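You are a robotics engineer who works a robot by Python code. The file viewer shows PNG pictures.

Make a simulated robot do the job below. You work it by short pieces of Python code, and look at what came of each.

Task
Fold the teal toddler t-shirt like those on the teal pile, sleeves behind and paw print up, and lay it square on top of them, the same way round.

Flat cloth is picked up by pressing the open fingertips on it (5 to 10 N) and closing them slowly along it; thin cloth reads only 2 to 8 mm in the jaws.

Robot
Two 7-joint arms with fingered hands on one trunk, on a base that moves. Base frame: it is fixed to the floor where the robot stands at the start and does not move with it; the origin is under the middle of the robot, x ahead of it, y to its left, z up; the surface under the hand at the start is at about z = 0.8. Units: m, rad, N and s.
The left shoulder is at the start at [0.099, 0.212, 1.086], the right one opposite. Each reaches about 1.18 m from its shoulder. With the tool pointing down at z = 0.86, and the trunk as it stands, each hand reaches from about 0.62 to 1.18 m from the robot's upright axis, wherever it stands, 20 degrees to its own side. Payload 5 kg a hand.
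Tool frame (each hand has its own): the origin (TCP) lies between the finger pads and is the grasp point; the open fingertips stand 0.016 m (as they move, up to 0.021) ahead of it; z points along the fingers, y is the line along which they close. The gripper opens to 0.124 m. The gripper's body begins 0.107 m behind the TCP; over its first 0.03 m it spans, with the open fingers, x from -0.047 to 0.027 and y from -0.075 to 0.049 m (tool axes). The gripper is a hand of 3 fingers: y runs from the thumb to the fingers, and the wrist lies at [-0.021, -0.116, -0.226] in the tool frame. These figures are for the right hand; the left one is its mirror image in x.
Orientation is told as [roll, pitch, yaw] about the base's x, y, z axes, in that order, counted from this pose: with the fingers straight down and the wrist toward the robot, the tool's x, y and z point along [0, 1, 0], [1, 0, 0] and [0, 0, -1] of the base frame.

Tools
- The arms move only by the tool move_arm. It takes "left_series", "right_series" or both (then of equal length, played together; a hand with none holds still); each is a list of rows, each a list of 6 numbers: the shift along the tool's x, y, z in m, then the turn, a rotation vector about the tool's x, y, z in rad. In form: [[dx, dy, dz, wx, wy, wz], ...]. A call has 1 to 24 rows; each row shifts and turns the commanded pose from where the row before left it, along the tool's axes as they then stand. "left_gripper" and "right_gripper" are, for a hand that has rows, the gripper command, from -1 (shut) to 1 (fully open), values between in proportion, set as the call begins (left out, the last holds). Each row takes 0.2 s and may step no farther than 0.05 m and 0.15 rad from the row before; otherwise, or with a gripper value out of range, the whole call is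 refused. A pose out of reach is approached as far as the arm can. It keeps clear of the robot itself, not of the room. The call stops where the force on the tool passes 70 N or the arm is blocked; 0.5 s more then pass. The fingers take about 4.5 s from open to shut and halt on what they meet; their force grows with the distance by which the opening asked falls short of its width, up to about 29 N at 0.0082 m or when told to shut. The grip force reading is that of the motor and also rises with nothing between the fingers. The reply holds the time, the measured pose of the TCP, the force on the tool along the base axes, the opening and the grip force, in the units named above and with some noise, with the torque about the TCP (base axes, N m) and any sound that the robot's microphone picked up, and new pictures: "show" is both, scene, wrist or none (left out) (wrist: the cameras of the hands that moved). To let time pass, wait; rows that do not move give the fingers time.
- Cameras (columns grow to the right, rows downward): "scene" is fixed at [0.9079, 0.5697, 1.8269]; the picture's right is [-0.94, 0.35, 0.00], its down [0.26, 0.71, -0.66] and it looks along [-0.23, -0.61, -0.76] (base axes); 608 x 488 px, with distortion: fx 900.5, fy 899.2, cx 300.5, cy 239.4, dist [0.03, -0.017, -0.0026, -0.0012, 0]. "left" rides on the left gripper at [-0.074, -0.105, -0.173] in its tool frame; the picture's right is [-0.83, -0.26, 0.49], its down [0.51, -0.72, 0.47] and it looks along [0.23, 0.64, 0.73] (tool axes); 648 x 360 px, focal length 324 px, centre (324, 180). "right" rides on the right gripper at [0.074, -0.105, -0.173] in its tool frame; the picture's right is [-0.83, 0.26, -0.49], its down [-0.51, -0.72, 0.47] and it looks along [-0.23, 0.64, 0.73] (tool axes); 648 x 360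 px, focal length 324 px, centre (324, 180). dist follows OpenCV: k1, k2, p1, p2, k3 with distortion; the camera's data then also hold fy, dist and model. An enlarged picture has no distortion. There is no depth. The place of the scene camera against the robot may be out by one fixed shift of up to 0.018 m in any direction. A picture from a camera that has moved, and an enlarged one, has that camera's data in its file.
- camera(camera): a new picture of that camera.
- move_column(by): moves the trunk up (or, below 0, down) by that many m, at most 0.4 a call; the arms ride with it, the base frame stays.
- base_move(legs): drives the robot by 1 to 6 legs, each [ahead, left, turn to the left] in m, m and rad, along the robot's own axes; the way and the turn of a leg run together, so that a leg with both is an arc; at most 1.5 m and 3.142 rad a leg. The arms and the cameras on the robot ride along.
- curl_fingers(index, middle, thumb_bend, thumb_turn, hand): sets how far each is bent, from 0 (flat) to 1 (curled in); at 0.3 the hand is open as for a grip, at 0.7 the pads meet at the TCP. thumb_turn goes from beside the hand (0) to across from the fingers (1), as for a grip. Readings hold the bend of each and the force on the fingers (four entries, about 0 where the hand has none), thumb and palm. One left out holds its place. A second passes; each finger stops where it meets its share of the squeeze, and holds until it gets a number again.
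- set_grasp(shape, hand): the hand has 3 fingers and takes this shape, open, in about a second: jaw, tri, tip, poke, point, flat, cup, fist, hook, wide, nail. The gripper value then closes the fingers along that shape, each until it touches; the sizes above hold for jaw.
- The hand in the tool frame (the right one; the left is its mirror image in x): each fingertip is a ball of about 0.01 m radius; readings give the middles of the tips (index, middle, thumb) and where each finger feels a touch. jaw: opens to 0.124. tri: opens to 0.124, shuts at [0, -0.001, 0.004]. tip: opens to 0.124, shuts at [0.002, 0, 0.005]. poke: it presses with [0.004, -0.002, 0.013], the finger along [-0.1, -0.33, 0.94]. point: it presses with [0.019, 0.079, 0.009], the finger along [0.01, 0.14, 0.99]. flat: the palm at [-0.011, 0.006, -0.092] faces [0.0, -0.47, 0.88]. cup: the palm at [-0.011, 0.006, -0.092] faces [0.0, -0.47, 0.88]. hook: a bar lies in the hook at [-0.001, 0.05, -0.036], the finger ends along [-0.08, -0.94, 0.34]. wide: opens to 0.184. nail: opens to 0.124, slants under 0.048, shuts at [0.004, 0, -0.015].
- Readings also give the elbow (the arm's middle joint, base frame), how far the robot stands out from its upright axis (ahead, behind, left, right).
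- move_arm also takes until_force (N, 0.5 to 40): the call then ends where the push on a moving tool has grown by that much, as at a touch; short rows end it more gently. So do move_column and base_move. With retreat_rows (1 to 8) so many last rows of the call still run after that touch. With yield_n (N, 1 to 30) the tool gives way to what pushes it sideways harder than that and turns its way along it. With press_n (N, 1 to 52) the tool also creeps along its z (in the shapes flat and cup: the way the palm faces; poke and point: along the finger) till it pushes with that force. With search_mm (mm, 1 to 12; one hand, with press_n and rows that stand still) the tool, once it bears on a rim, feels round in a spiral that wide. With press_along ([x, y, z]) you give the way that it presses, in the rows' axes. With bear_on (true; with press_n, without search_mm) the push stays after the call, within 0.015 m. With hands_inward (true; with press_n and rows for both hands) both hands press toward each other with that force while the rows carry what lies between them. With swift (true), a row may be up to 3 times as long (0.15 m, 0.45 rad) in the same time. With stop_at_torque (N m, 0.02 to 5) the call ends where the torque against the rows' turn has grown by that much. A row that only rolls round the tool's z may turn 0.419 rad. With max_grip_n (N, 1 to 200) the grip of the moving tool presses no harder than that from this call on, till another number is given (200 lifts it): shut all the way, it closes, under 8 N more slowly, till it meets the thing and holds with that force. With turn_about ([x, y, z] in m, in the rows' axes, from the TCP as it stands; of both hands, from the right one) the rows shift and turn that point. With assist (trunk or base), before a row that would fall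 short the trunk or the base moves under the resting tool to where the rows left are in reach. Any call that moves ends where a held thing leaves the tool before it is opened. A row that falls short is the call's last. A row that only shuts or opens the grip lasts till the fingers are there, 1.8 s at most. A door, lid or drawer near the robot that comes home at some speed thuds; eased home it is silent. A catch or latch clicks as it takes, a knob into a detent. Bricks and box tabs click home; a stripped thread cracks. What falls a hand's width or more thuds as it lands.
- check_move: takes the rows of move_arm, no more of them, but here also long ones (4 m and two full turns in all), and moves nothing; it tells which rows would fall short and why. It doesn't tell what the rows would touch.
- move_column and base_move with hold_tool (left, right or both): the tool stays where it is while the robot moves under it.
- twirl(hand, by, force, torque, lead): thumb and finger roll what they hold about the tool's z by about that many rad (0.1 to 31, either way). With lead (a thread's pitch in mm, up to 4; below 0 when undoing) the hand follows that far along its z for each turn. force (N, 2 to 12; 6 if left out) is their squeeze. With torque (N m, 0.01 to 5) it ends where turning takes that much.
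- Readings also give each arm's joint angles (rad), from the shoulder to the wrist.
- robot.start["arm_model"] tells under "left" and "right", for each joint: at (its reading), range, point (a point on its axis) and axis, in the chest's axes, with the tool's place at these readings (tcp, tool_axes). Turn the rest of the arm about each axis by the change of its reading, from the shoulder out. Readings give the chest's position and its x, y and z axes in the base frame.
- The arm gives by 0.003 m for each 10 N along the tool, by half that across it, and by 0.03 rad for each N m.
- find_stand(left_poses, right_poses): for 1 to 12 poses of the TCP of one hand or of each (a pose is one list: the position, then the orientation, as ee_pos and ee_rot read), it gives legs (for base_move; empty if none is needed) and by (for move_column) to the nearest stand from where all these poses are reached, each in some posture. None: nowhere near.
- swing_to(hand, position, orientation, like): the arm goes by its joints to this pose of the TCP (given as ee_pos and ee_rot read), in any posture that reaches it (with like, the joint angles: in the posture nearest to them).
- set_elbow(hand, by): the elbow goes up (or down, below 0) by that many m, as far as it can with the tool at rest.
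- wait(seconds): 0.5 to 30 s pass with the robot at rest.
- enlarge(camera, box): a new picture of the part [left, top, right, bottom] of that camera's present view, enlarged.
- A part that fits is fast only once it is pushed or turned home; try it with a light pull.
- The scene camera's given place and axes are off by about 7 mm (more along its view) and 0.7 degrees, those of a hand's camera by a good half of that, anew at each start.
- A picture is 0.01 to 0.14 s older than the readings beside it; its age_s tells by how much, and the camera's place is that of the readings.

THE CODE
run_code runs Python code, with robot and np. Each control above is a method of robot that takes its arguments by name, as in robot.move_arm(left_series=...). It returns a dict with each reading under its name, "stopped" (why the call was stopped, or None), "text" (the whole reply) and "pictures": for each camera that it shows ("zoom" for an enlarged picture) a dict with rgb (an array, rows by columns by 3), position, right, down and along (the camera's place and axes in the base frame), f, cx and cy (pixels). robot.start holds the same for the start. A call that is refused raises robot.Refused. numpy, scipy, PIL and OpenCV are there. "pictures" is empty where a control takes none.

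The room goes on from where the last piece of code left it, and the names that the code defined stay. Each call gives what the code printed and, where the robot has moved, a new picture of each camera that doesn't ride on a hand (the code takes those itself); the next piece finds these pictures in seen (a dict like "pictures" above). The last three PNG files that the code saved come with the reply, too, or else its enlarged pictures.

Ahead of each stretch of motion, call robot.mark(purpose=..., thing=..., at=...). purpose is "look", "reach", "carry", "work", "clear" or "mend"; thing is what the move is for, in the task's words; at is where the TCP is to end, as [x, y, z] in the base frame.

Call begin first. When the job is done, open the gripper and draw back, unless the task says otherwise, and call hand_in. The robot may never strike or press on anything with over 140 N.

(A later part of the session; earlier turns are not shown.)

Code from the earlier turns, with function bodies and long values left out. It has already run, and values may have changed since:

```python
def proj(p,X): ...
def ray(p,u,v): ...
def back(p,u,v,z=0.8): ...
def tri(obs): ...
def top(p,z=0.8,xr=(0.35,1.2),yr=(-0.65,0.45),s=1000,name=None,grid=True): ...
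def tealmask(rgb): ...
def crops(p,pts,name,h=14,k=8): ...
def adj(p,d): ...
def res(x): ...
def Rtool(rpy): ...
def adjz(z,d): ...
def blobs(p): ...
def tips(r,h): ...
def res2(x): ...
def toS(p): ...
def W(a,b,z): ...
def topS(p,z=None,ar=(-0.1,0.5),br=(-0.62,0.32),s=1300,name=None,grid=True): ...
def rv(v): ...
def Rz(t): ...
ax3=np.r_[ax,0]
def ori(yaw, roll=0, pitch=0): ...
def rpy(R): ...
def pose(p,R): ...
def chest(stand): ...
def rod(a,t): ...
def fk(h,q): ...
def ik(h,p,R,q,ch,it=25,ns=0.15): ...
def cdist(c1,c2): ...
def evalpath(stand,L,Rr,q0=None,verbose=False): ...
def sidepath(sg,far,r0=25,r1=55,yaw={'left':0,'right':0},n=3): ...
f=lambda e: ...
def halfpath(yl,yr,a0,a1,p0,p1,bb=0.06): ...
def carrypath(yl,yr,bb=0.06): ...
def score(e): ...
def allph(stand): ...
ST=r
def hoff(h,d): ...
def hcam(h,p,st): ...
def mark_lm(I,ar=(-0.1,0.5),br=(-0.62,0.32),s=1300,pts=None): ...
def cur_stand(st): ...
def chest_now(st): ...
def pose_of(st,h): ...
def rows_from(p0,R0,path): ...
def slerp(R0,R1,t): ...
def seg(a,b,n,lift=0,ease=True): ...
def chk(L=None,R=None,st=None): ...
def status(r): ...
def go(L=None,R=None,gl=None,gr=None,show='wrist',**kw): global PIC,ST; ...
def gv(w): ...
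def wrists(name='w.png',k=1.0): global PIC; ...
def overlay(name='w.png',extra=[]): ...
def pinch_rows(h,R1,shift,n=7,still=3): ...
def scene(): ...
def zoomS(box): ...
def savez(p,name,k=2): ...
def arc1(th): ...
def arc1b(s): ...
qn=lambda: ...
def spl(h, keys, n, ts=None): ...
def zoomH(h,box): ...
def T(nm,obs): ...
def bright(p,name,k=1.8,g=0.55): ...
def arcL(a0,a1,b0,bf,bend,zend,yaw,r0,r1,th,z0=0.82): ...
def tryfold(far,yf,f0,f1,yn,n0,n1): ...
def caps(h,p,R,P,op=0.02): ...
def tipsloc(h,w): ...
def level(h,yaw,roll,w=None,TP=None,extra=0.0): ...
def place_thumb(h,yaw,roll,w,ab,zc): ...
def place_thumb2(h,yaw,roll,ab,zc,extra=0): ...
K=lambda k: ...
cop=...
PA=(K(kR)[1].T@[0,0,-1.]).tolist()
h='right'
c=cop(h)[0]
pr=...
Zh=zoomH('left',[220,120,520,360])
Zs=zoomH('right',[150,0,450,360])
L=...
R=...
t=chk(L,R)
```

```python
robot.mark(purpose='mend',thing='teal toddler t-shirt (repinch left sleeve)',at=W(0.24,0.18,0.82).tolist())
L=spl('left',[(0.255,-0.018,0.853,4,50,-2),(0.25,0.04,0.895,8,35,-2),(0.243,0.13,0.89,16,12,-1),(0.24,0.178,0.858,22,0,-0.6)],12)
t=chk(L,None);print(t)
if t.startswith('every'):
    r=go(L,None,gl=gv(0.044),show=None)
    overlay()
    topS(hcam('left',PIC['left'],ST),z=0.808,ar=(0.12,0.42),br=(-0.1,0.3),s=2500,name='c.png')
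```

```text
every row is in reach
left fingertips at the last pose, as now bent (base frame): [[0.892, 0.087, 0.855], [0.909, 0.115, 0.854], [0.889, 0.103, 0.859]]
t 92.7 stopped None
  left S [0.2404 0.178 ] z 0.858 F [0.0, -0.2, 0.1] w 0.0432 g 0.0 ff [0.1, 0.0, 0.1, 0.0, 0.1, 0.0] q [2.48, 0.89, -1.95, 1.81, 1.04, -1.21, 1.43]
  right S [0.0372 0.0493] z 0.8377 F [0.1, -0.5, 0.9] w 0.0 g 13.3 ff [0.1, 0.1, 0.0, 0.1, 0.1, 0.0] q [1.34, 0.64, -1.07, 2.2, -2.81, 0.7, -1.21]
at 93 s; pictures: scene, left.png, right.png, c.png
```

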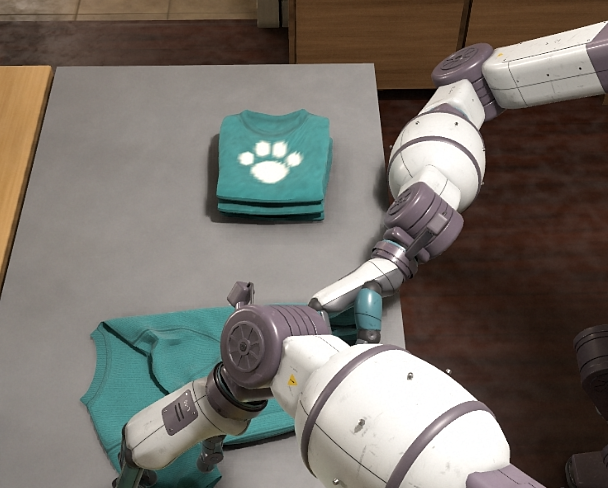

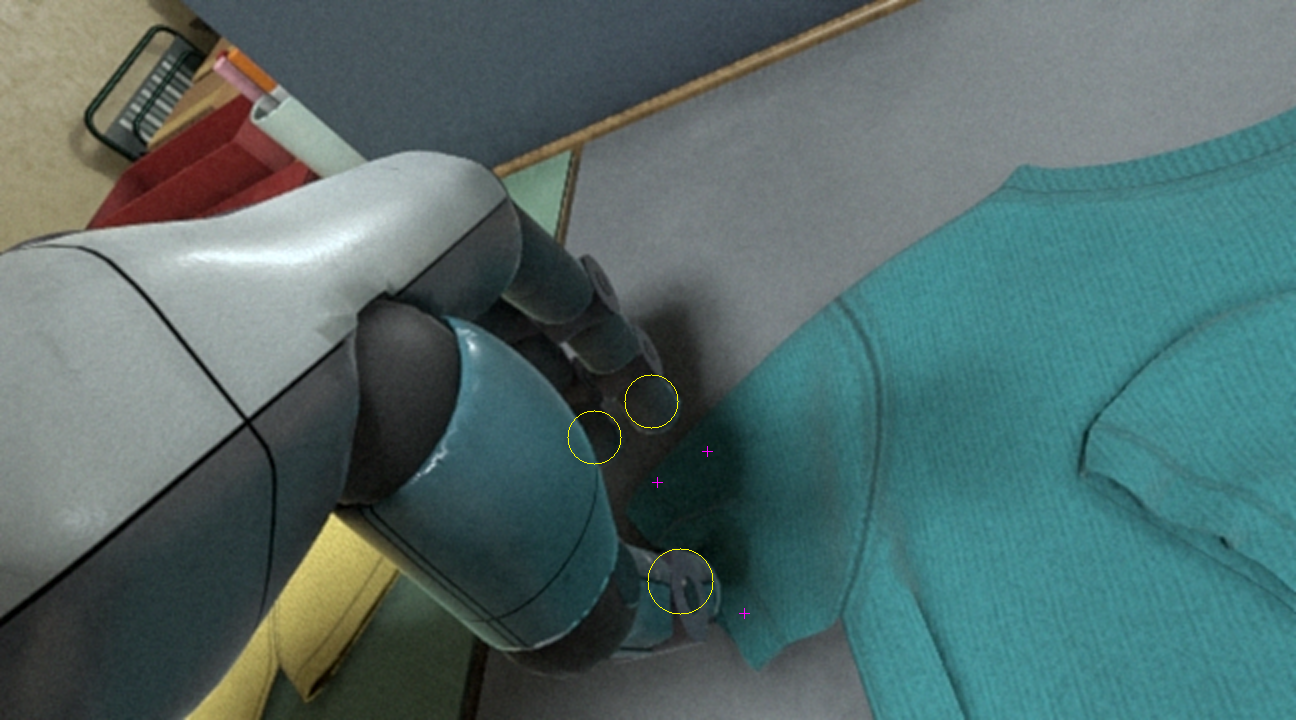

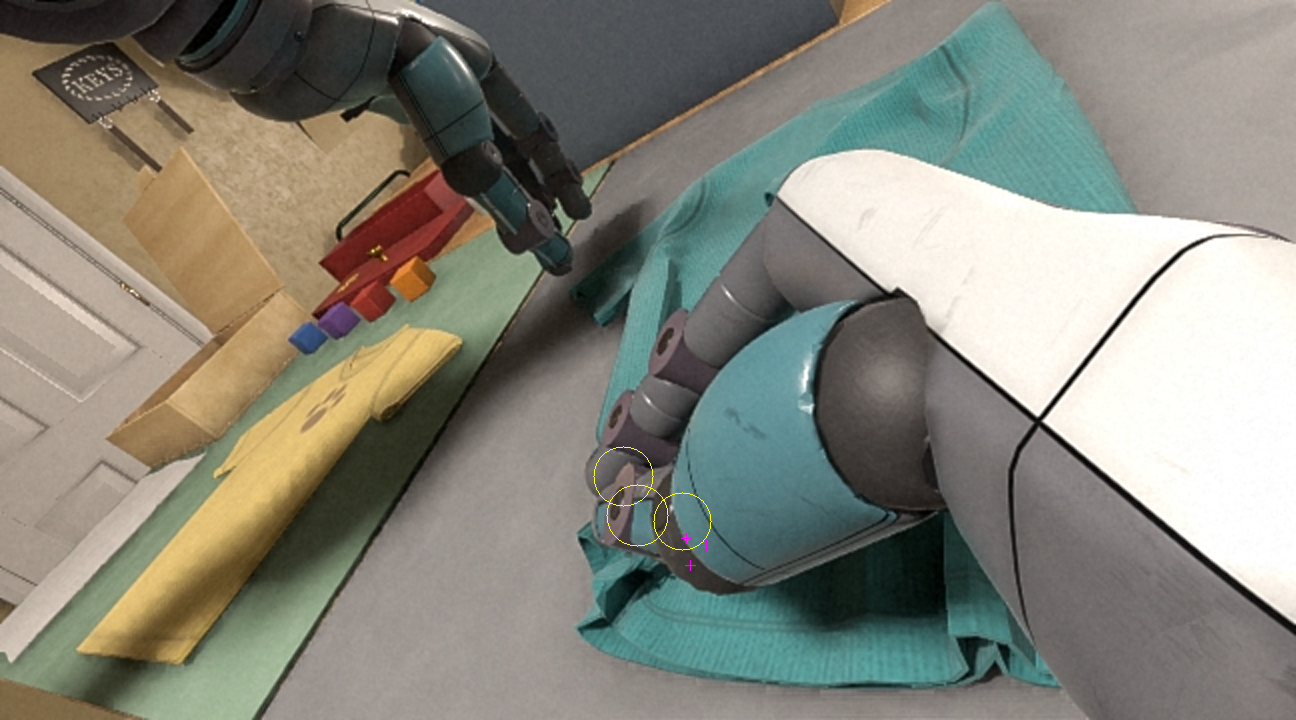

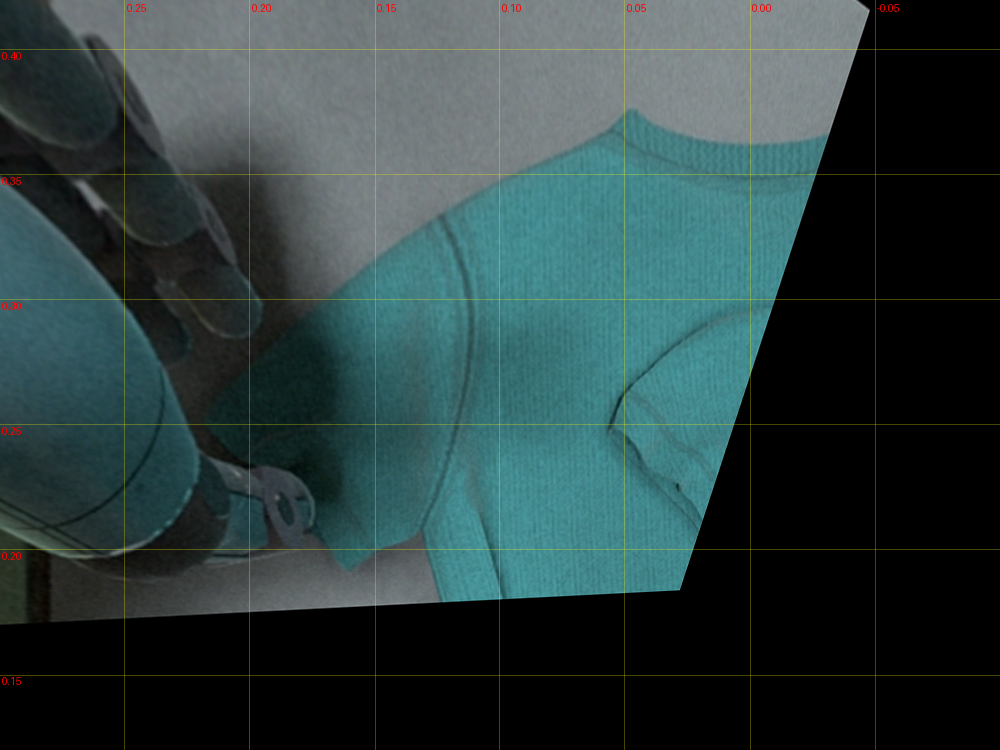

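```python
kL=(0.2355,0.180,0.829,31,0,-0.5)
L=seg(pose_of(ST,'left'),K(kL),4,ease=False);L+=[L[-1]]*4
r=go(L,None,press_n=8,show=None)
h='left';print('cop',cop(h),[(toS(t).round(4).tolist(),round(float(t[2]),4)) for t in tips(ST,h)])
Zh=zoomH('left',[220,120,520,360]);bright(Zh,'a.png',1.6,0.6)
```

```text
t 94.8 stopped None
  left S [0.236  0.1801] z 0.8201 F [0.5, 0.1, 8.7] w 0.0424 g 0.2 ff [0.0, 0.0, 0.1, 0.0, 0.1, 0.1] q [2.42, 0.86, -1.94, 1.8, 0.99, -1.3, 1.61]
  right S [0.0364 0.0493] z 0.8384 F [0.2, -0.6, 0.9] w 0.0 g 13.3 ff [0.1, 0.0, 0.0, 0.0, 0.1, 0.1] q [1.34, 0.64, -1.07, 2.2, -2.81, 0.7, -1.21]
cop [0.231 0.183] [([0.2666, 0.1888], 0.8159), ([0.2554, 0.2105], 0.8153), ([0.2092, 0.1636], 0.816)]
at 95 s; pictures: scene, a.png
```

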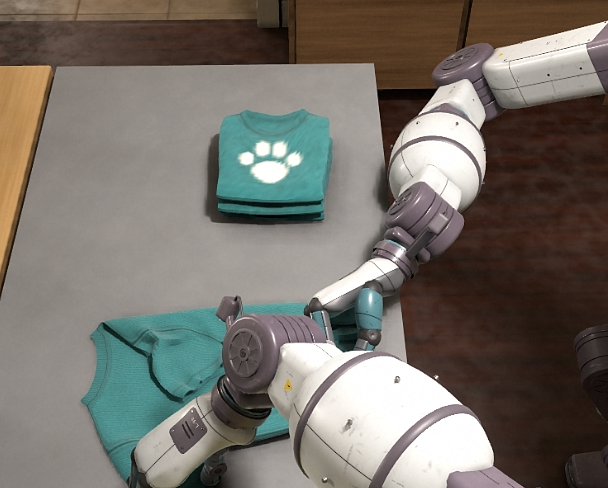

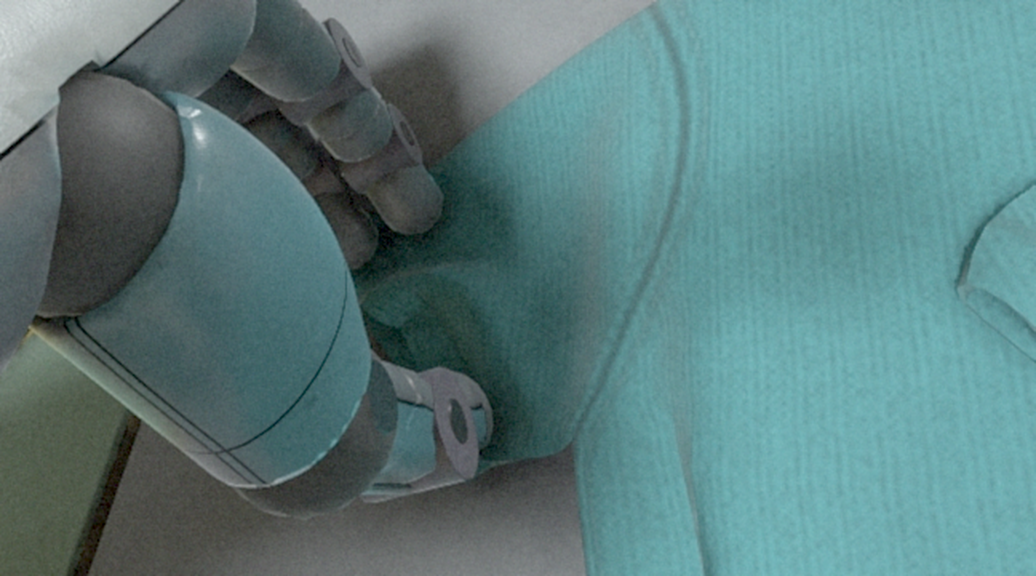

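```python
pl,Rl=pose_of(ST,'left');n=7
L=[(pl+0.005*(i/n)*Rl[:,1],ori(31,0,-0.5)) for i in range(1,n+1)];L+=[L[-1]]*3
r=go(L,None,gl=-1,press_n=8,show=None);print(r['left_fingertips'])
robot.mark(purpose='work',thing='teal toddler t-shirt (fold left sleeve in)',at=W(0.26,-0.03,0.85).tolist())
a,b=toS(pose_of(ST,'left')[0])
L=spl('left',[(a,b,0.821,31,0,-.5),(a+0.006,b-0.006,0.855,26,12,0),(0.254,0.145,0.892,18,28,0)],8)
R=spl('right',[(0.0365,0.049,0.838,2,68,0),(0.043,0.049,0.839,2,68,0),(0.048,0.049,0.84,2,68,0)],8)
r=go(L,R,show=None);print(r['left_fingertips'])
Zh=zoomH('left',[220,120,520,360]);bright(Zh,'a.png',1.6,0.6)
Zs=zoomH('right',[200,0,500,250]);bright(Zs,'b.png',1.6,0.7)
```

```text
t 97.3 stopped None
  left S [0.2394 0.1827] z 0.82 F [-1.4, 0.1, 8.1] w 0.0 g 28.9 ff [0.0, 0.0, 0.0, 0.1, 0.0, 0.0] q [2.41, 0.86, -1.94, 1.79, 0.99, -1.29, 1.6]
  right S [0.0364 0.0493] z 0.8384 F [0.3, -0.5, 0.8] w 0.0 g 13.0 ff [0.0, 0.0, 0.1, 0.0, 0.0, 0.0] q [1.34, 0.64, -1.07, 2.2, -2.81, 0.7, -1.21]
[[-0.0098, 0.0046, 0.0057], [0.0162, 0.0033, 0.0042], [0.0, -0.0118, 0.0038]]
t 99.5 stopped None
  left S [0.2538 0.1447] z 0.8876 F [0.2, 0.3, -0.1] w 0.0 g 29.5 ff [0.0, 0.0, 0.0, 0.0, 0.0, 0.1] q [2.53, 0.63, -2.03, 1.76, 0.91, -1.54, 1.32]
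  right S [0.0484 0.0488] z 0.8399 F [0.4, -0.2, 1.1] w 0.0 g 13.2 ff [0.0, 0.0, 0.0, 0.0, 0.1, 0.0] q [1.31, 0.62, -1.02, 2.18, -2.75, 0.71, -1.28]
[[-0.0087, 0.0042, 0.0063], [0.0157, 0.0019, 0.004], [0.0, -0.0118, 0.0038]]
at 100 s; pictures: scene, a.png, b.png
```

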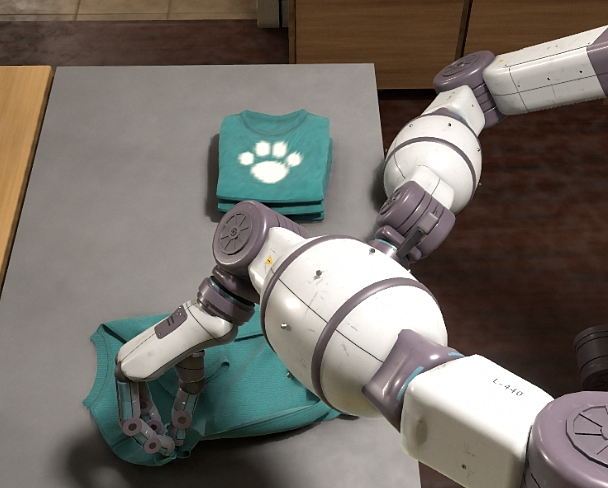

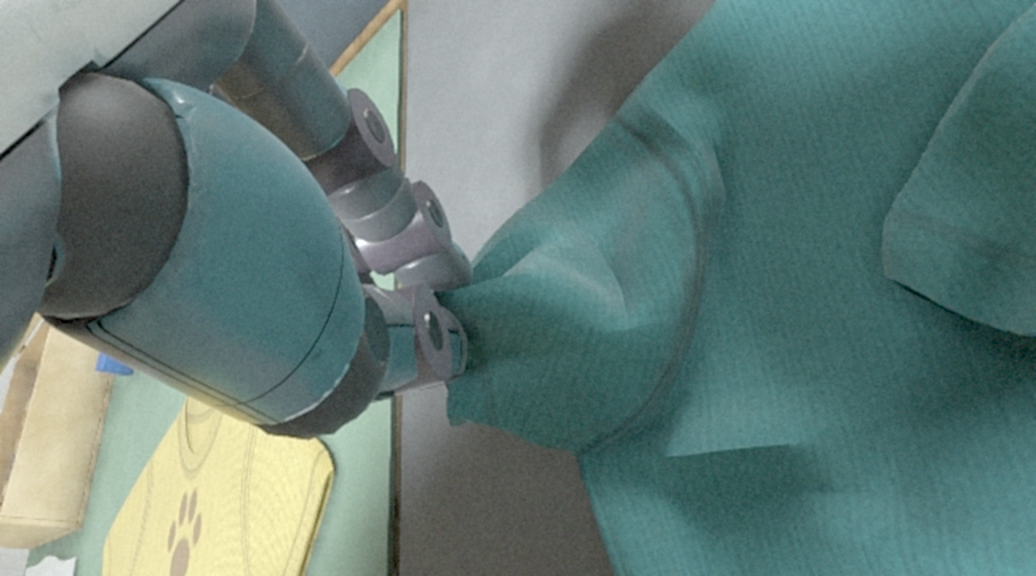

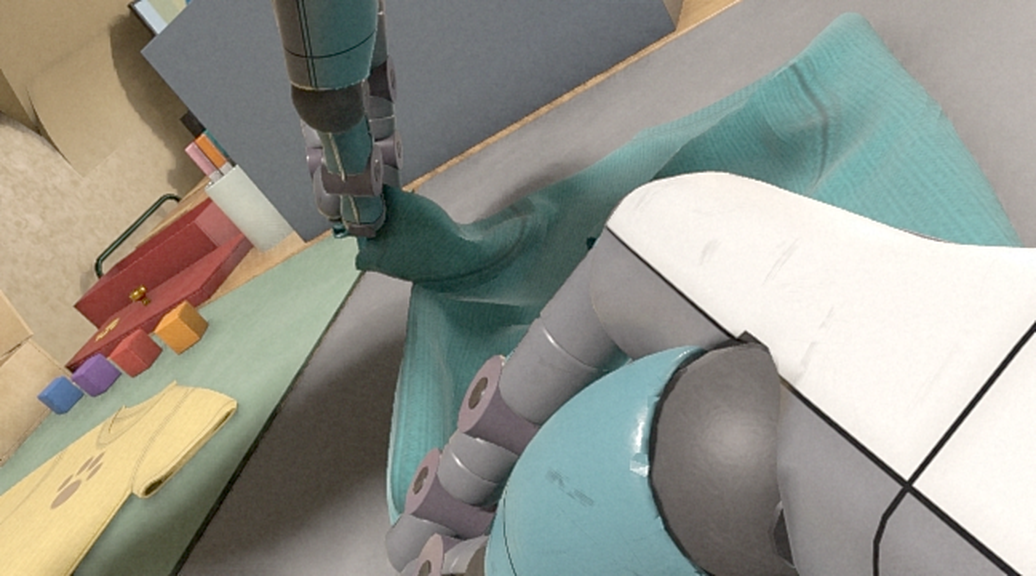

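```python
L=spl('left',[(0.254,0.145,0.888,18,28,0),(0.256,0.112,0.901,13,42,0),(0.258,0.08,0.903,8,52,0),(0.259,0.04,0.88,4,55,0),(0.26,0.004,0.851,2,55,0)],13,ts=[0,3,6,9.5,13])
R=spl('right',[(0.048,0.049,0.84,2,68,0),(0.046,0.049,0.839,2,68,0),(0.043,0.048,0.838,2,68,0)],13)
t=chk(L,R);print(t)
if t.startswith('every'):
    r=go(L,R,show=None)
    wrists()
    Z=zoomS([50,220,420,470]);savez(Z,'a.png')
    topS(Z,z=0.815,ar=(-0.05,0.45),br=(-0.2,0.2),s=2000,name='c.png')
```

```text
every row is in reach
left fingertips at the last pose, as now bent (base frame): [[0.86, -0.075, 0.841], [0.86, -0.062, 0.862], [0.844, -0.067, 0.849]]
right fingertips at the last pose, as now bent (base frame): [[0.673, 0.046, 0.844], [0.666, 0.038, 0.821], [0.66, 0.044, 0.837]]
t 102.8 stopped None
  left S [0.2605 0.0037] z 0.8511 F [0.6, 0.1, -0.2] w 0.0 g 28.7 ff [0.0, 0.0, 0.0, 0.0, 0.1, 0.1] q [2.47, 0.21, -2.14, 1.55, 0.92, -1.7, 1.05]
  right S [0.0439 0.0486] z 0.8374 F [0.0, -0.3, 0.5] w 0.0 g 13.0 ff [0.1, 0.1, 0.0, 0.0, 0.0, 0.0] q [1.3, 0.61, -1.01, 2.19, -2.78, 0.72, -1.27]
at 103 s; pictures: scene, w.png, a.png, c.png
```

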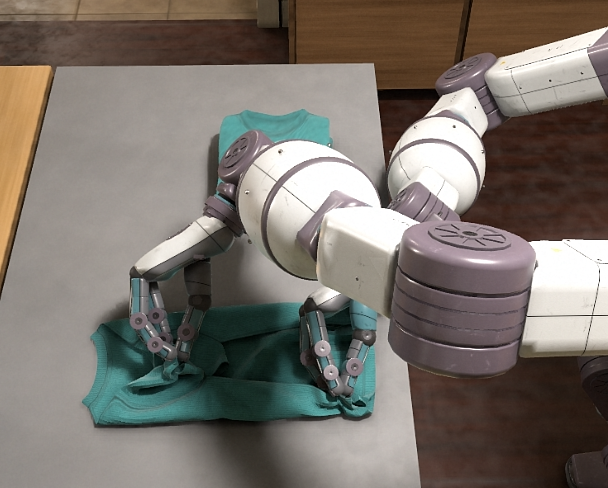

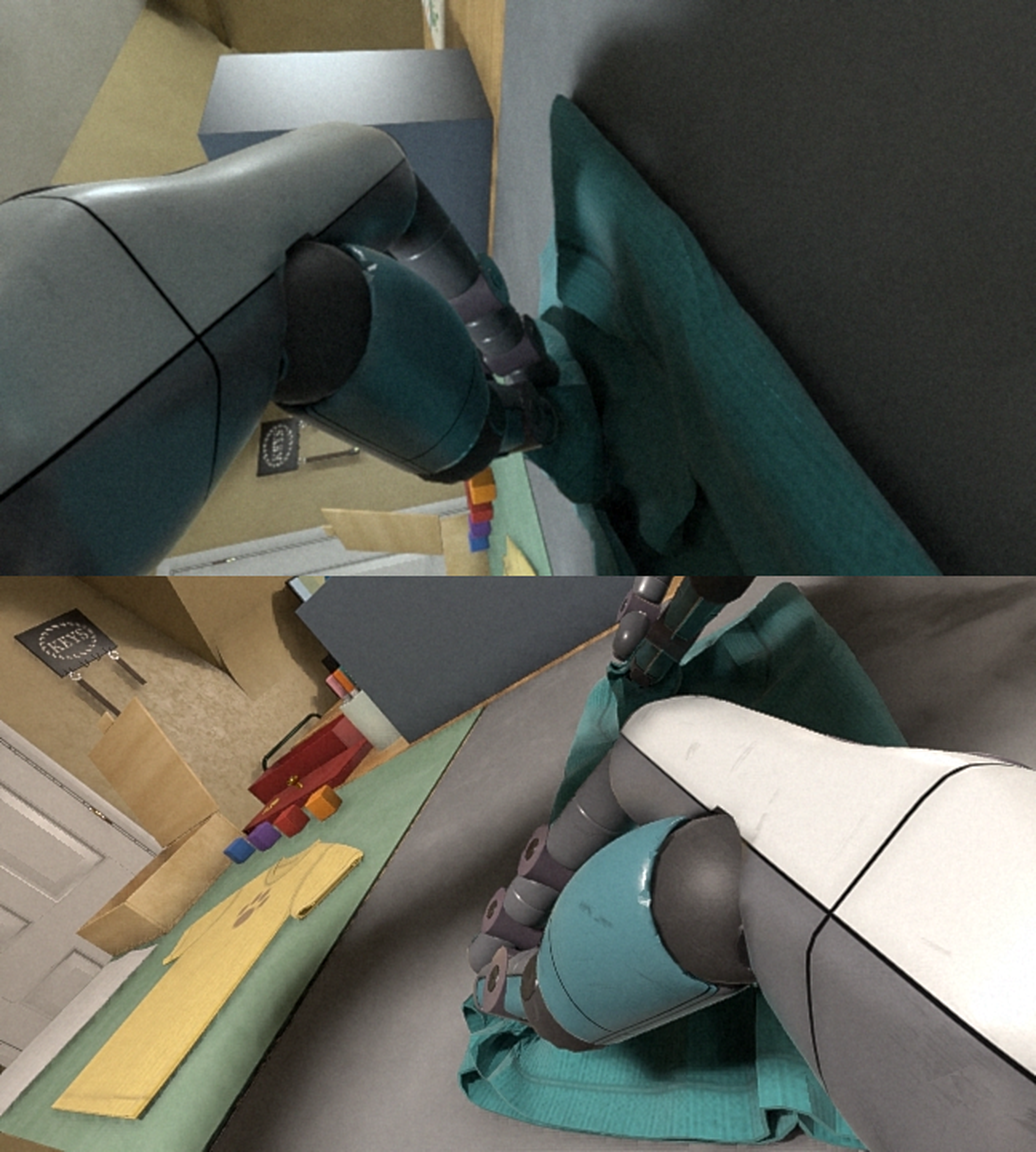

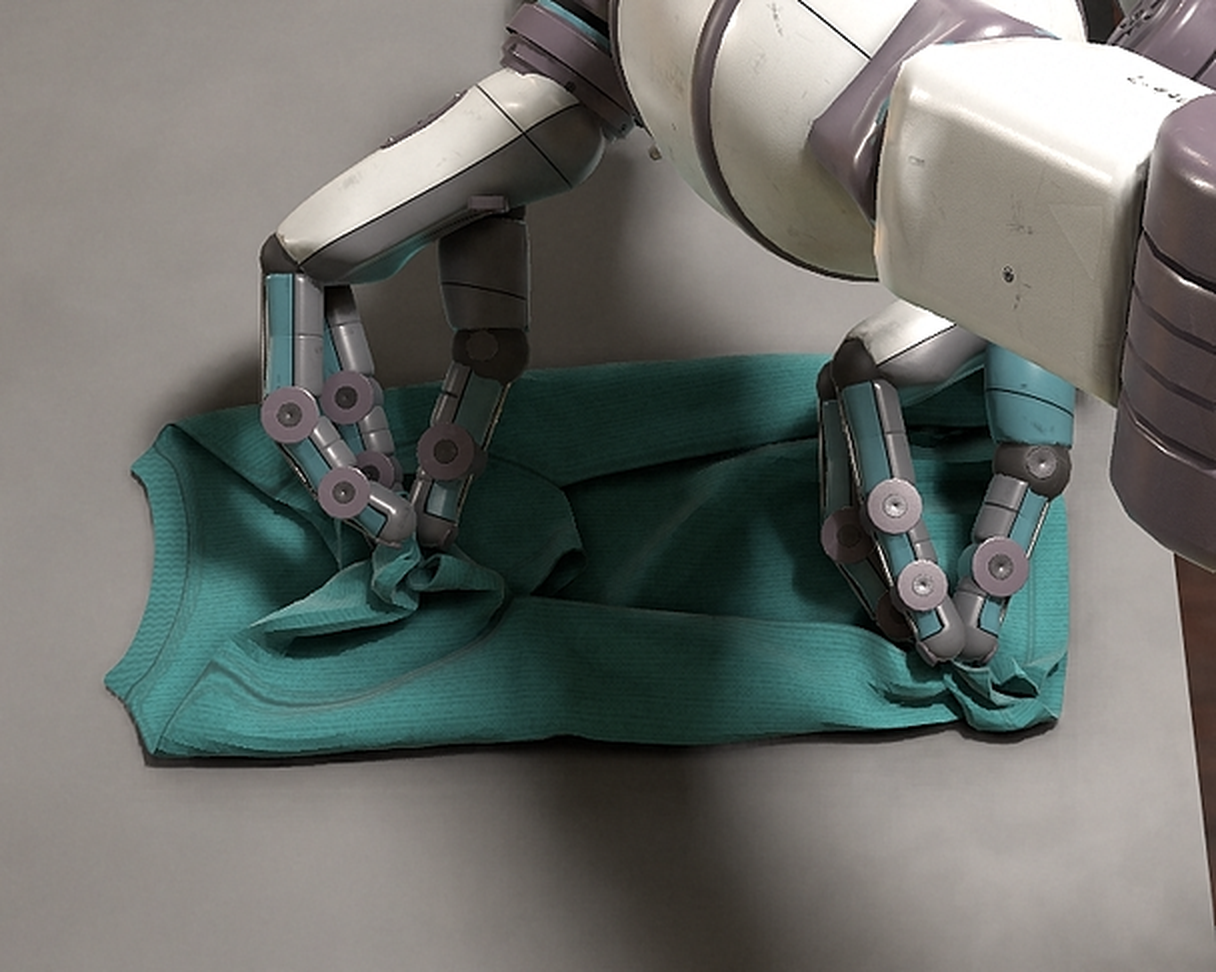

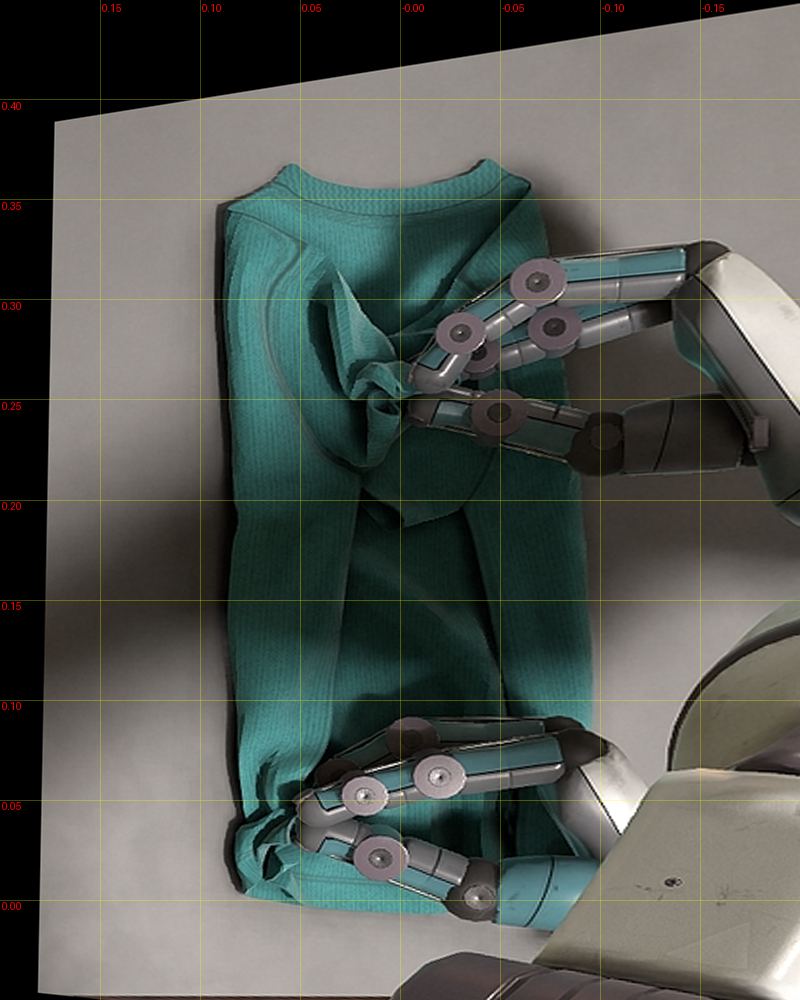

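```python
L=spl('left',[(0.26,0.004,0.851,2,55,0),(0.262,-0.010,0.847,2,57,0)],3)
R=spl('right',[(0.044,0.0485,0.838,2,68,0),(0.041,0.028,0.836,2,70,0)],3)
r=go(L,R,show=None)
robot.mark(purpose='clear',thing='teal toddler t-shirt (left side folded)',at=W(0.25,0.0,0.92).tolist())
L=spl('left',[(0.262,-0.010,0.847,2,57,0),(0.262,-0.02,0.846,2,57,0),(0.262,-0.033,0.847,2,57,0),(0.26,-0.055,0.868,2,48,0),(0.255,-0.03,0.93,0,15,0)],14,ts=[0,3,6,9.5,14])
R=spl('right',[(0.041,0.028,0.836,2,70,0),(0.039,0.018,0.836,2,70,0),(0.037,0.006,0.837,2,70,0),(0.035,-0.03,0.86,4,60,0),(0.03,-0.08,0.92,12,25,0)],14,ts=[0,3,6,9.5,14])
t=chk(L,R);print(t)
if t.startswith('every'):
    r=go(L,R,gv(0.04),gv(0.045),show=None)
    wrists()
    Z=zoomS([50,220,420,470]);savez(Z,'a.png')
    topS(Z,z=0.815,ar=(-0.05,0.45),br=(-0.2,0.2),s=2000,name='c.png')
```

```text
t 104.0 stopped None
  left S [ 0.2621 -0.0098] z 0.8468 F [0.4, 0.3, -0.1] w 0.0 g 28.8 ff [0.0, 0.0, 0.0, 0.1, 0.0, 0.1] q [2.45, 0.17, -2.15, 1.52, 0.92, -1.72, 1.04]
  right S [0.0404 0.0282] z 0.8372 F [0.4, -0.4, 0.7] w 0.0 g 13.2 ff [0.1, 0.1, 0.0, 0.0, 0.1, 0.0] q [1.22, 0.64, -0.94, 2.2, -2.73, 0.66, -1.34]
every row is in reach
left fingertips at the last pose, as now bent (base frame): [[0.841, -0.112, 0.922], [0.845, -0.089, 0.931], [0.828, -0.099, 0.927]]
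right fingertips at the last pose, as now bent (base frame): [[0.619, -0.069, 0.918], [0.611, -0.091, 0.908], [0.606, -0.075, 0.916]]
Traceback (most recent call last):
  File "code63", line 10, in <module>
    r=go(L,R,gv(0.04),gv(0.045),show=None)
  File "code19", line 15, in go
    r=robot.move_arm(**kw);ST=r;PIC=r['pictures'];LOG.append(r);status(r)
Refused: row 13 steps farther than a row can; nothing moved
at 104 s; pictures: scene
```

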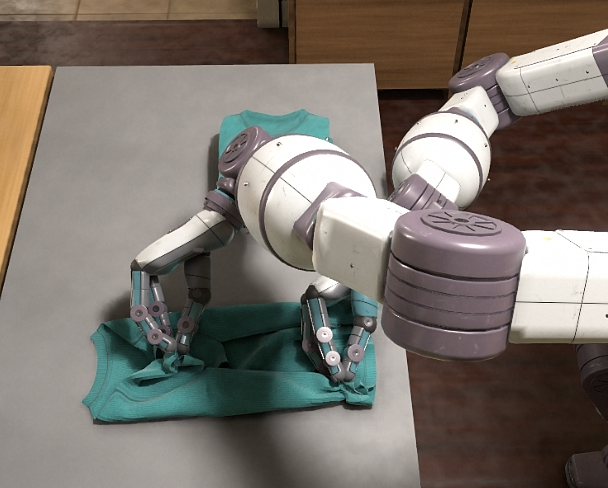

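```python
L=spl('left',[(0.262,-0.010,0.847,2,57,0),(0.262,-0.02,0.846,2,57,0),(0.262,-0.033,0.847,2,57,0),(0.26,-0.055,0.868,2,48,0),(0.255,-0.03,0.93,0,15,0)],16,ts=[0,3,6,9.5,16])
R=spl('right',[(0.041,0.028,0.836,2,70,0),(0.039,0.018,0.836,2,70,0),(0.037,0.006,0.837,2,70,0),(0.035,-0.03,0.86,4,60,0),(0.03,-0.08,0.92,12,25,0)],16,ts=[0,3,6,9.5,16])
r=go(L,R,gv(0.04),gv(0.045),show=None)
wrists()
Z=zoomS([50,220,420,470]);savez(Z,'a.png')
topS(Z,z=0.815,ar=(-0.05,0.45),br=(-0.2,0.2),s=2000,name='c.png')
```

```text
t 108.2 stopped None
  left S [ 0.2542 -0.0303] z 0.9306 F [0.2, 0.1, 0.0] w 0.0397 g 0.0 ff [0.0, 0.0, 0.1, 0.0, 0.0, 0.0] q [2.48, 0.51, -1.8, 1.69, 1.1, -1.4, 1.13]
  right S [ 0.0305 -0.0792] z 0.9194 F [0.3, -0.1, 0.5] w 0.0443 g 0.0 ff [0.1, 0.0, 0.0, 0.0, 0.0, 0.0] q [1.82, 0.78, -1.09, 2.33, -2.23, 1.31, -1.74]
at 108 s; pictures: scene, w.png, a.png, c.png
```

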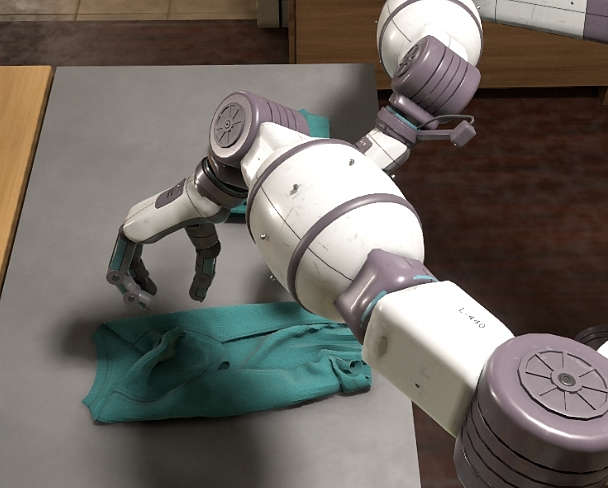

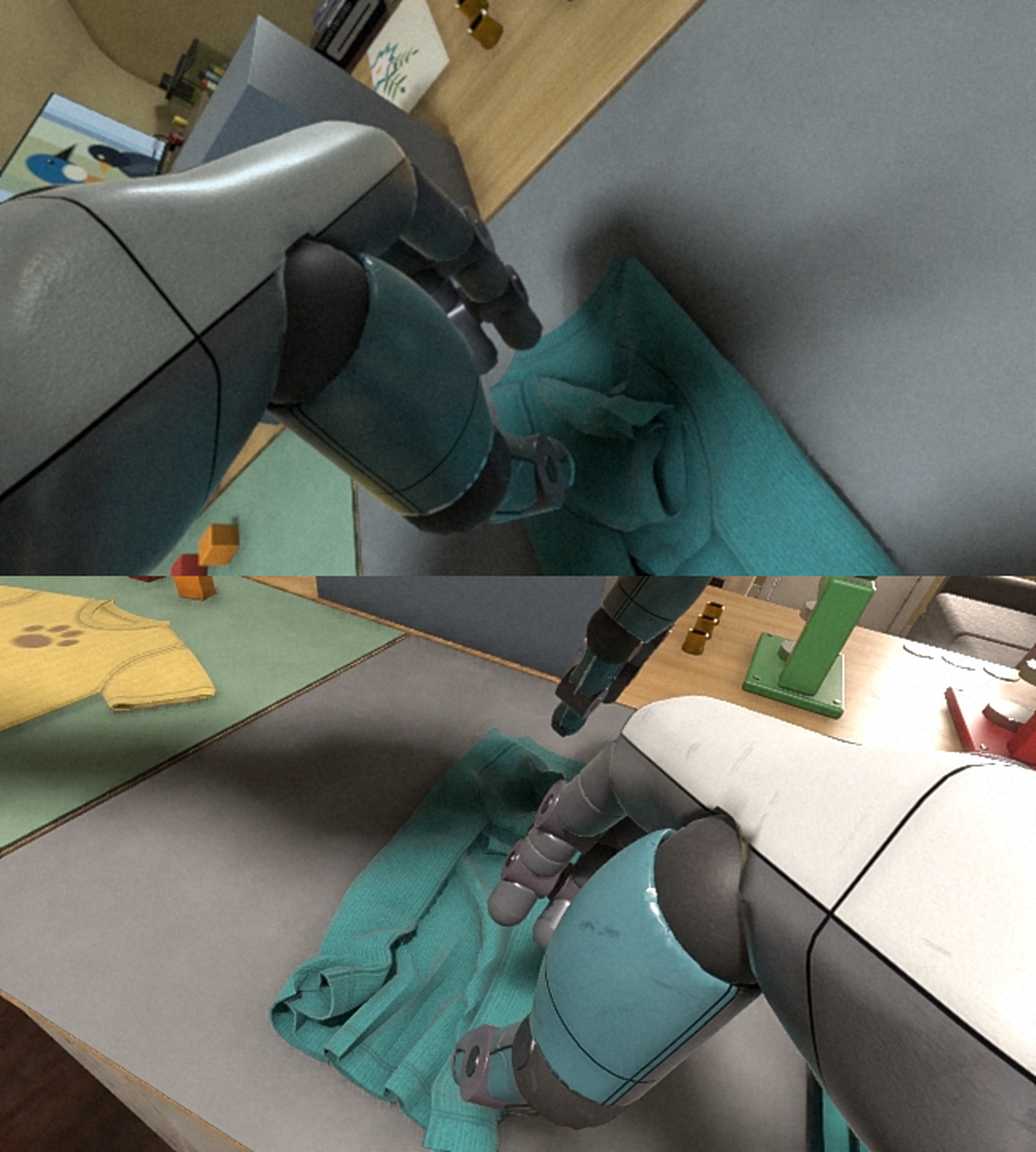

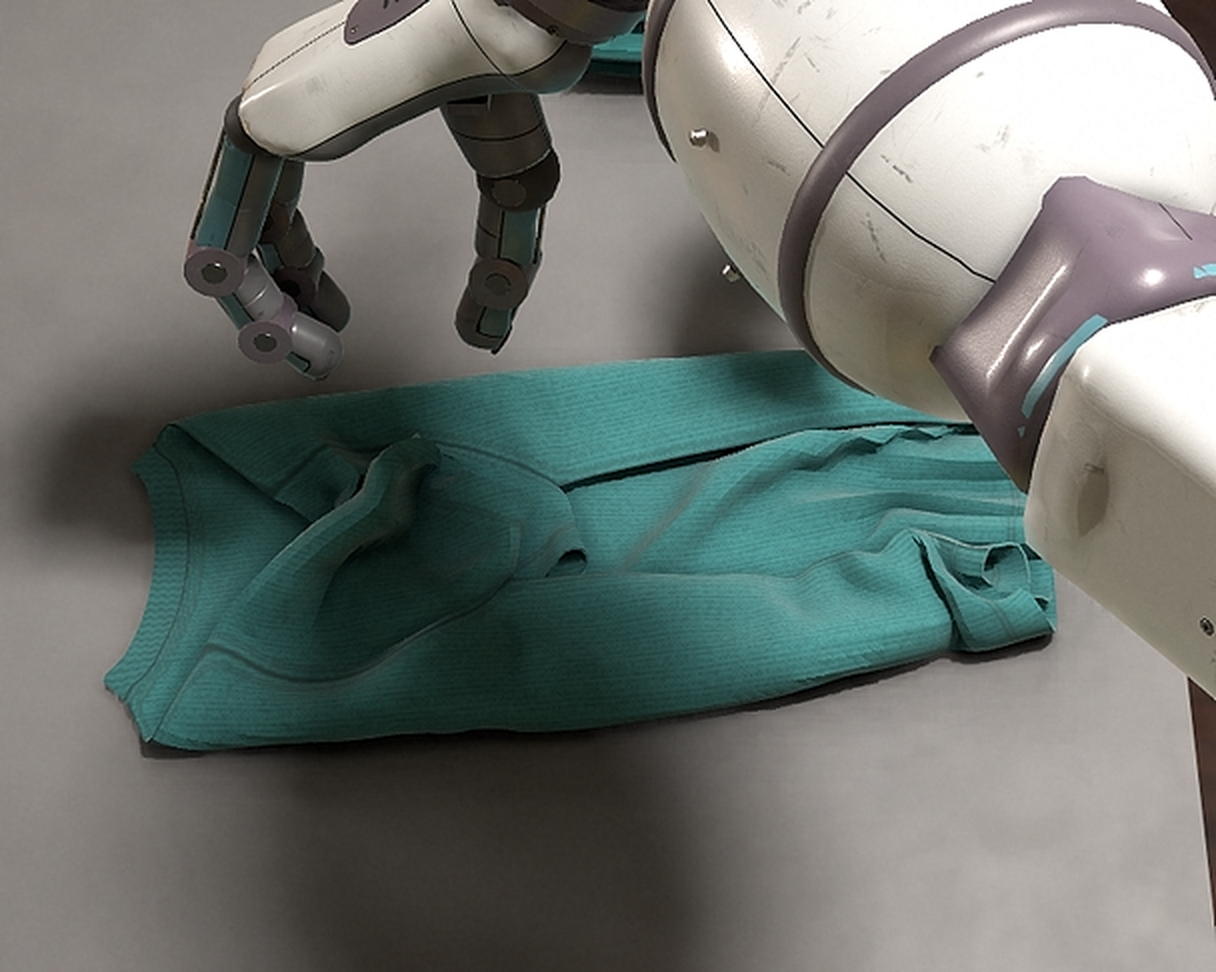

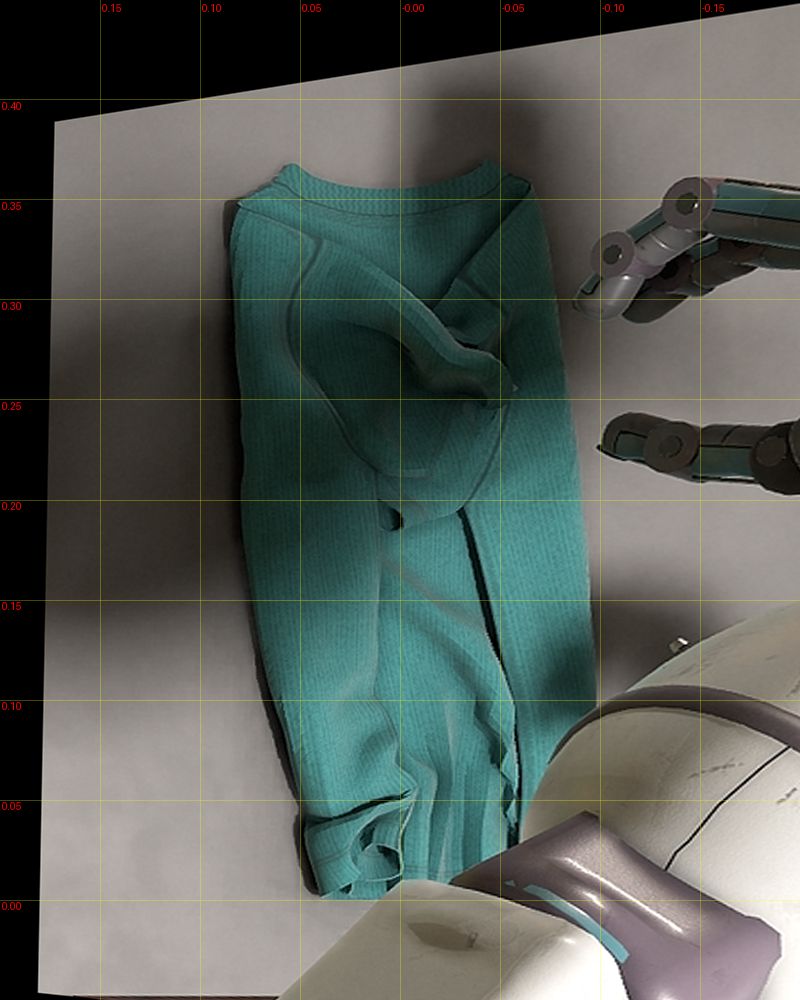

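```python
def carry2(yl0,yr0,yl1,yr1,bb=0.055,th0=4,th1=87.5,tilt=0):
    L=[];R_=[]
    for (a,b,zz,s,tl) in [(0.19,-0.005,0.82,0,0),(0.27,-0.01,0.98,0,0),(0.25,-0.1,1.09,0.25,0),(0.17,-0.33,1.11,0.7,0),(0.123,-0.48,1.07,1,0),(0.128,-0.36,0.99,1,0.5),(0.131,-0.27,0.895,1,1)]:
        th=th0+(th1-th0)*s;d=np.array([-np.sin(np.radians(th)),np.cos(np.radians(th))])*bb
        L.append((W(a+d[0],b+d[1],zz),ori(yl0+(yl1-yl0)*s,-tilt*tl)));R_.append((W(a-d[0],b-d[1],zz),ori(yr0+(yr1-yr0)*s,-tilt*tl)))
    return L,R_
qN=qn();qF=dict(qN);qF['right']=qN['right']*[1,1,1,1,1,-1,1]+[0,0,0,0,np.pi,0,np.pi]
def ev2(st0,st1,L,R,q0):
    # base moves between pose 2 and 3
    a=evalpath(st0,L[:3],R[:3],q0=q0)
    q=dict(q0)
    for h,P_ in (('left',L),('right',R)):
        for i in range(3): q[h]=ik(h,*P_[i],q[h],chest(st0),it=30)[0]
    b=evalpath(st1,L[3:],R[3:],q0=q)
    return tuple(f(a).values())[:4],tuple(f(b).values())[:4]
s0=cur_stand(ST)
for nm,q0 in (('same',qN),('flip',qF)):
    for st1 in [s0,(-0.6,-0.35,0,0),(-0.58,-0.45,15,0),(-0.55,-0.6,25,0),(-0.5,-0.7,35,0)]:
        for ys in [(-170,0,-87,83),(-160,-10,-80,65),(-150,-10,-70,50),(-30,30,53,113)]:
            print(nm,np.round(st1,2),ys,*ev2(s0,st1,*carry2(*ys),q0))
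```

```text
same [-0.6  -0.11  0.91  0.  ] (-170, 0, -87, 83) (0.0, 0.48, 0.017, 0.054) (0.36, 0.0, 0.009, 0.355)
same [-0.6  -0.11  0.91  0.  ] (-160, -10, -80, 65) (0.0, 0.46, 0.013, 0.029) (0.38, 0.0, 0.029, 0.259)
same [-0.6  -0.11  0.91  0.  ] (-150, -10, -70, 50) (0.0, 0.46, 0.025, 0.0) (0.39, 0.0, 0.013, 0.172)
same [-0.6  -0.11  0.91  0.  ] (-30, 30, 53, 113) (0.47, 0.0, 0.018, 0.054) (0.0, 0.0, -0.027, 0.656)
same [-0.6  -0.35  0.    0.  ] (-170, 0, -87, 83) (0.0, 0.48, 0.017, 0.054) (0.48, 0.0, 0.04, 0.238)
same [-0.6  -0.35  0.    0.  ] (-160, -10, -80, 65) (0.0, 0.46, 0.013, 0.029) (0.48, 0.0, 0.029, 0.131)
same [-0.6  -0.35  0.    0.  ] (-150, -10, -70, 50) (0.0, 0.46, 0.025, 0.0) (0.47, 0.0, 0.013, 0.03)
same [-0.6  -0.35  0.    0.  ] (-30, 30, 53, 113) (0.47, 0.0, 0.018, 0.054) (0.12, 0.0, 0.013, 0.407)
same [-0.58 -0.45 15.    0.  ] (-170, 0, -87, 83) (0.0, 0.48, 0.017, 0.054) (0.39, 0.0, 0.04, 0.164)
same [-0.58 -0.45 15.    0.  ] (-160, -10, -80, 65) (0.0, 0.46, 0.013, 0.029) (0.46, 0.0, 0.029, 0.056)
same [-0.58 -0.45 15.    0.  ] (-150, -10, -70, 50) (0.0, 0.46, 0.025, 0.0) (0.48, 0.14, 0.013, 0.0)
same [-0.58 -0.45 15.    0.  ] (-30, 30, 53, 113) (0.47, 0.0, 0.018, 0.054) (0.15, 0.0, 0.018, 0.332)
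same [-0.55 -0.6  25.    0.  ] (-170, 0, -87, 83) (0.0, 0.48, 0.017, 0.054) (0.26, 0.0, 0.04, 0.085)
same [-0.55 -0.6  25.    0.  ] (-160, -10, -80, 65) (0.0, 0.46, 0.013, 0.029) (0.33, 0.11, 0.029, 0.0)
same [-0.55 -0.6  25.    0.  ] (-150, -10, -70, 50) (0.0, 0.46, 0.025, 0.0) (0.41, 0.42, 0.013, 0.0)
same [-0.55 -0.6  25.    0.  ] (-30, 30, 53, 113) (0.47, 0.0, 0.018, 0.054) (0.17, 0.0, 0.018, 0.28)
same [-0.5 -0.7 35.   0. ] (-170, 0, -87, 83) (0.0, 0.48, 0.017, 0.054) (0.17, 0.0, 0.04, 0.012)
same [-0.5 -0.7 35.   0. ] (-160, -10, -80, 65) (0.0, 0.46, 0.013, 0.029) (0.24, 0.34, 0.029, 0.0)
same [-0.5 -0.7 35.   0. ] (-150, -10, -70, 50) (0.0, 0.46, 0.025, 0.0) (0.32, 0.41, 0.013, 0.0)
same [-0.5 -0.7 35.   0. ] (-30, 30, 53, 113) (0.47, 0.0, 0.018, 0.054) (0.2, 0.0, 0.018, 0.224)
flip [-0.6  -0.11  0.91  0.  ] (-170, 0, -87, 83) (0.0, 0.48, 0.017, 0.054) (0.36, 0.32, 0.04, 0.0)
flip [-0.6  -0.11  0.91  0.  ] (-160, -10, -80, 65) (0.0, 0.41, 0.013, 0.029) (0.38, 0.49, 0.029, 0.0)
flip [-0.6  -0.11  0.91  0.  ] (-150, -10, -70, 50) (0.0, 0.41, 0.025, 0.0) (0.39, 0.59, 0.013, 0.0)
flip [-0.6  -0.11  0.91  0.  ] (-30, 30, 53, 113) (0.47, 0.63, 0.018, 0.0) (0.0, 0.07, -0.068, 0.049)
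flip [-0.6  -0.35  0.    0.  ] (-170, 0, -87, 83) (0.0, 0.48, 0.017, 0.054) (0.48, 0.5, 0.04, 0.0)
flip [-0.6  -0.35  0.    0.  ] (-160, -10, -80, 65) (0.0, 0.41, 0.013, 0.029) (0.48, 0.62, 0.029, 0.0)
flip [-0.6  -0.35  0.    0.  ] (-150, -10, -70, 50) (0.0, 0.41, 0.025, 0.0) (0.47, 0.6, 0.013, 0.0)
flip [-0.6  -0.35  0.    0.  ] (-30, 30, 53, 113) (0.47, 0.63, 0.018, 0.0) (0.12, 0.27, -0.004, 0.0)
flip [-0.58 -0.45 15.    0.  ] (-170, 0, -87, 83) (0.0, 0.48, 0.017, 0.054) (0.39, 0.57, 0.04, 0.0)
flip [-0.58 -0.45 15.    0.  ] (-160, -10, -80, 65) (0.0, 0.41, 0.013, 0.029) (0.46, 0.59, 0.029, 0.0)
flip [-0.58 -0.45 15.    0.  ] (-150, -10, -70, 50) (0.0, 0.41, 0.025, 0.0) (0.48, 0.54, 0.013, 0.0)
flip [-0.58 -0.45 15.    0.  ] (-30, 30, 53, 113) (0.47, 0.63, 0.018, 0.0) (0.15, 0.35, 0.018, 0.0)
flip [-0.55 -0.6  25.    0.  ] (-170, 0, -87, 83) (0.0, 0.48, 0.017, 0.054) (0.26, 0.59, 0.04, 0.0)
flip [-0.55 -0.6  25.    0.  ] (-160, -10, -80, 65) (0.0, 0.41, 0.013, 0.029) (0.33, 0.54, 0.029, 0.0)
flip [-0.55 -0.6  25.    0.  ] (-150, -10, -70, 50) (0.0, 0.41, 0.025, 0.0) (0.41, 0.48, 0.013, 0.0)
flip [-0.55 -0.6  25.    0.  ] (-30, 30, 53, 113) (0.47, 0.63, 0.018, 0.0) (0.17, 0.45, 0.018, 0.0)
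flip [-0.5 -0.7 35.   0. ] (-170, 0, -87, 83) (0.0, 0.48, 0.017, 0.054) (0.17, 0.54, 0.04, 0.0)
flip [-0.5 -0.7 35.   0. ] (-160, -10, -80, 65) (0.0, 0.41, 0.013, 0.029) (0.24, 0.46, 0.029, 0.0)
flip [-0.5 -0.7 35.   0. ] (-150, -10, -70, 50) (0.0, 0.41, 0.025, 0.0) (0.32, 0.4, 0.013, 0.0)
flip [-0.5 -0.7 35.   0. ] (-30, 30, 53, 113) (0.47, 0.63, 0.018, 0.0) (0.2, 0.53, 0.018, 0.0)
at 108 s; pictures: none, as the robot has not moved
```

```python
Zh=zoomH('left',[300,140,500,360]);bright(Zh,'a.png',1.7,0.6)
Z4=zoomS([75,300,245,435]);bright(Z4,'b.png',1.8,0.75)
Zs=zoomH('right',[150,190,380,360]);bright(Zs,'c.png',1.7,0.75)
```

```text
at 108 s; pictures: a.png, b.png, c.png
```

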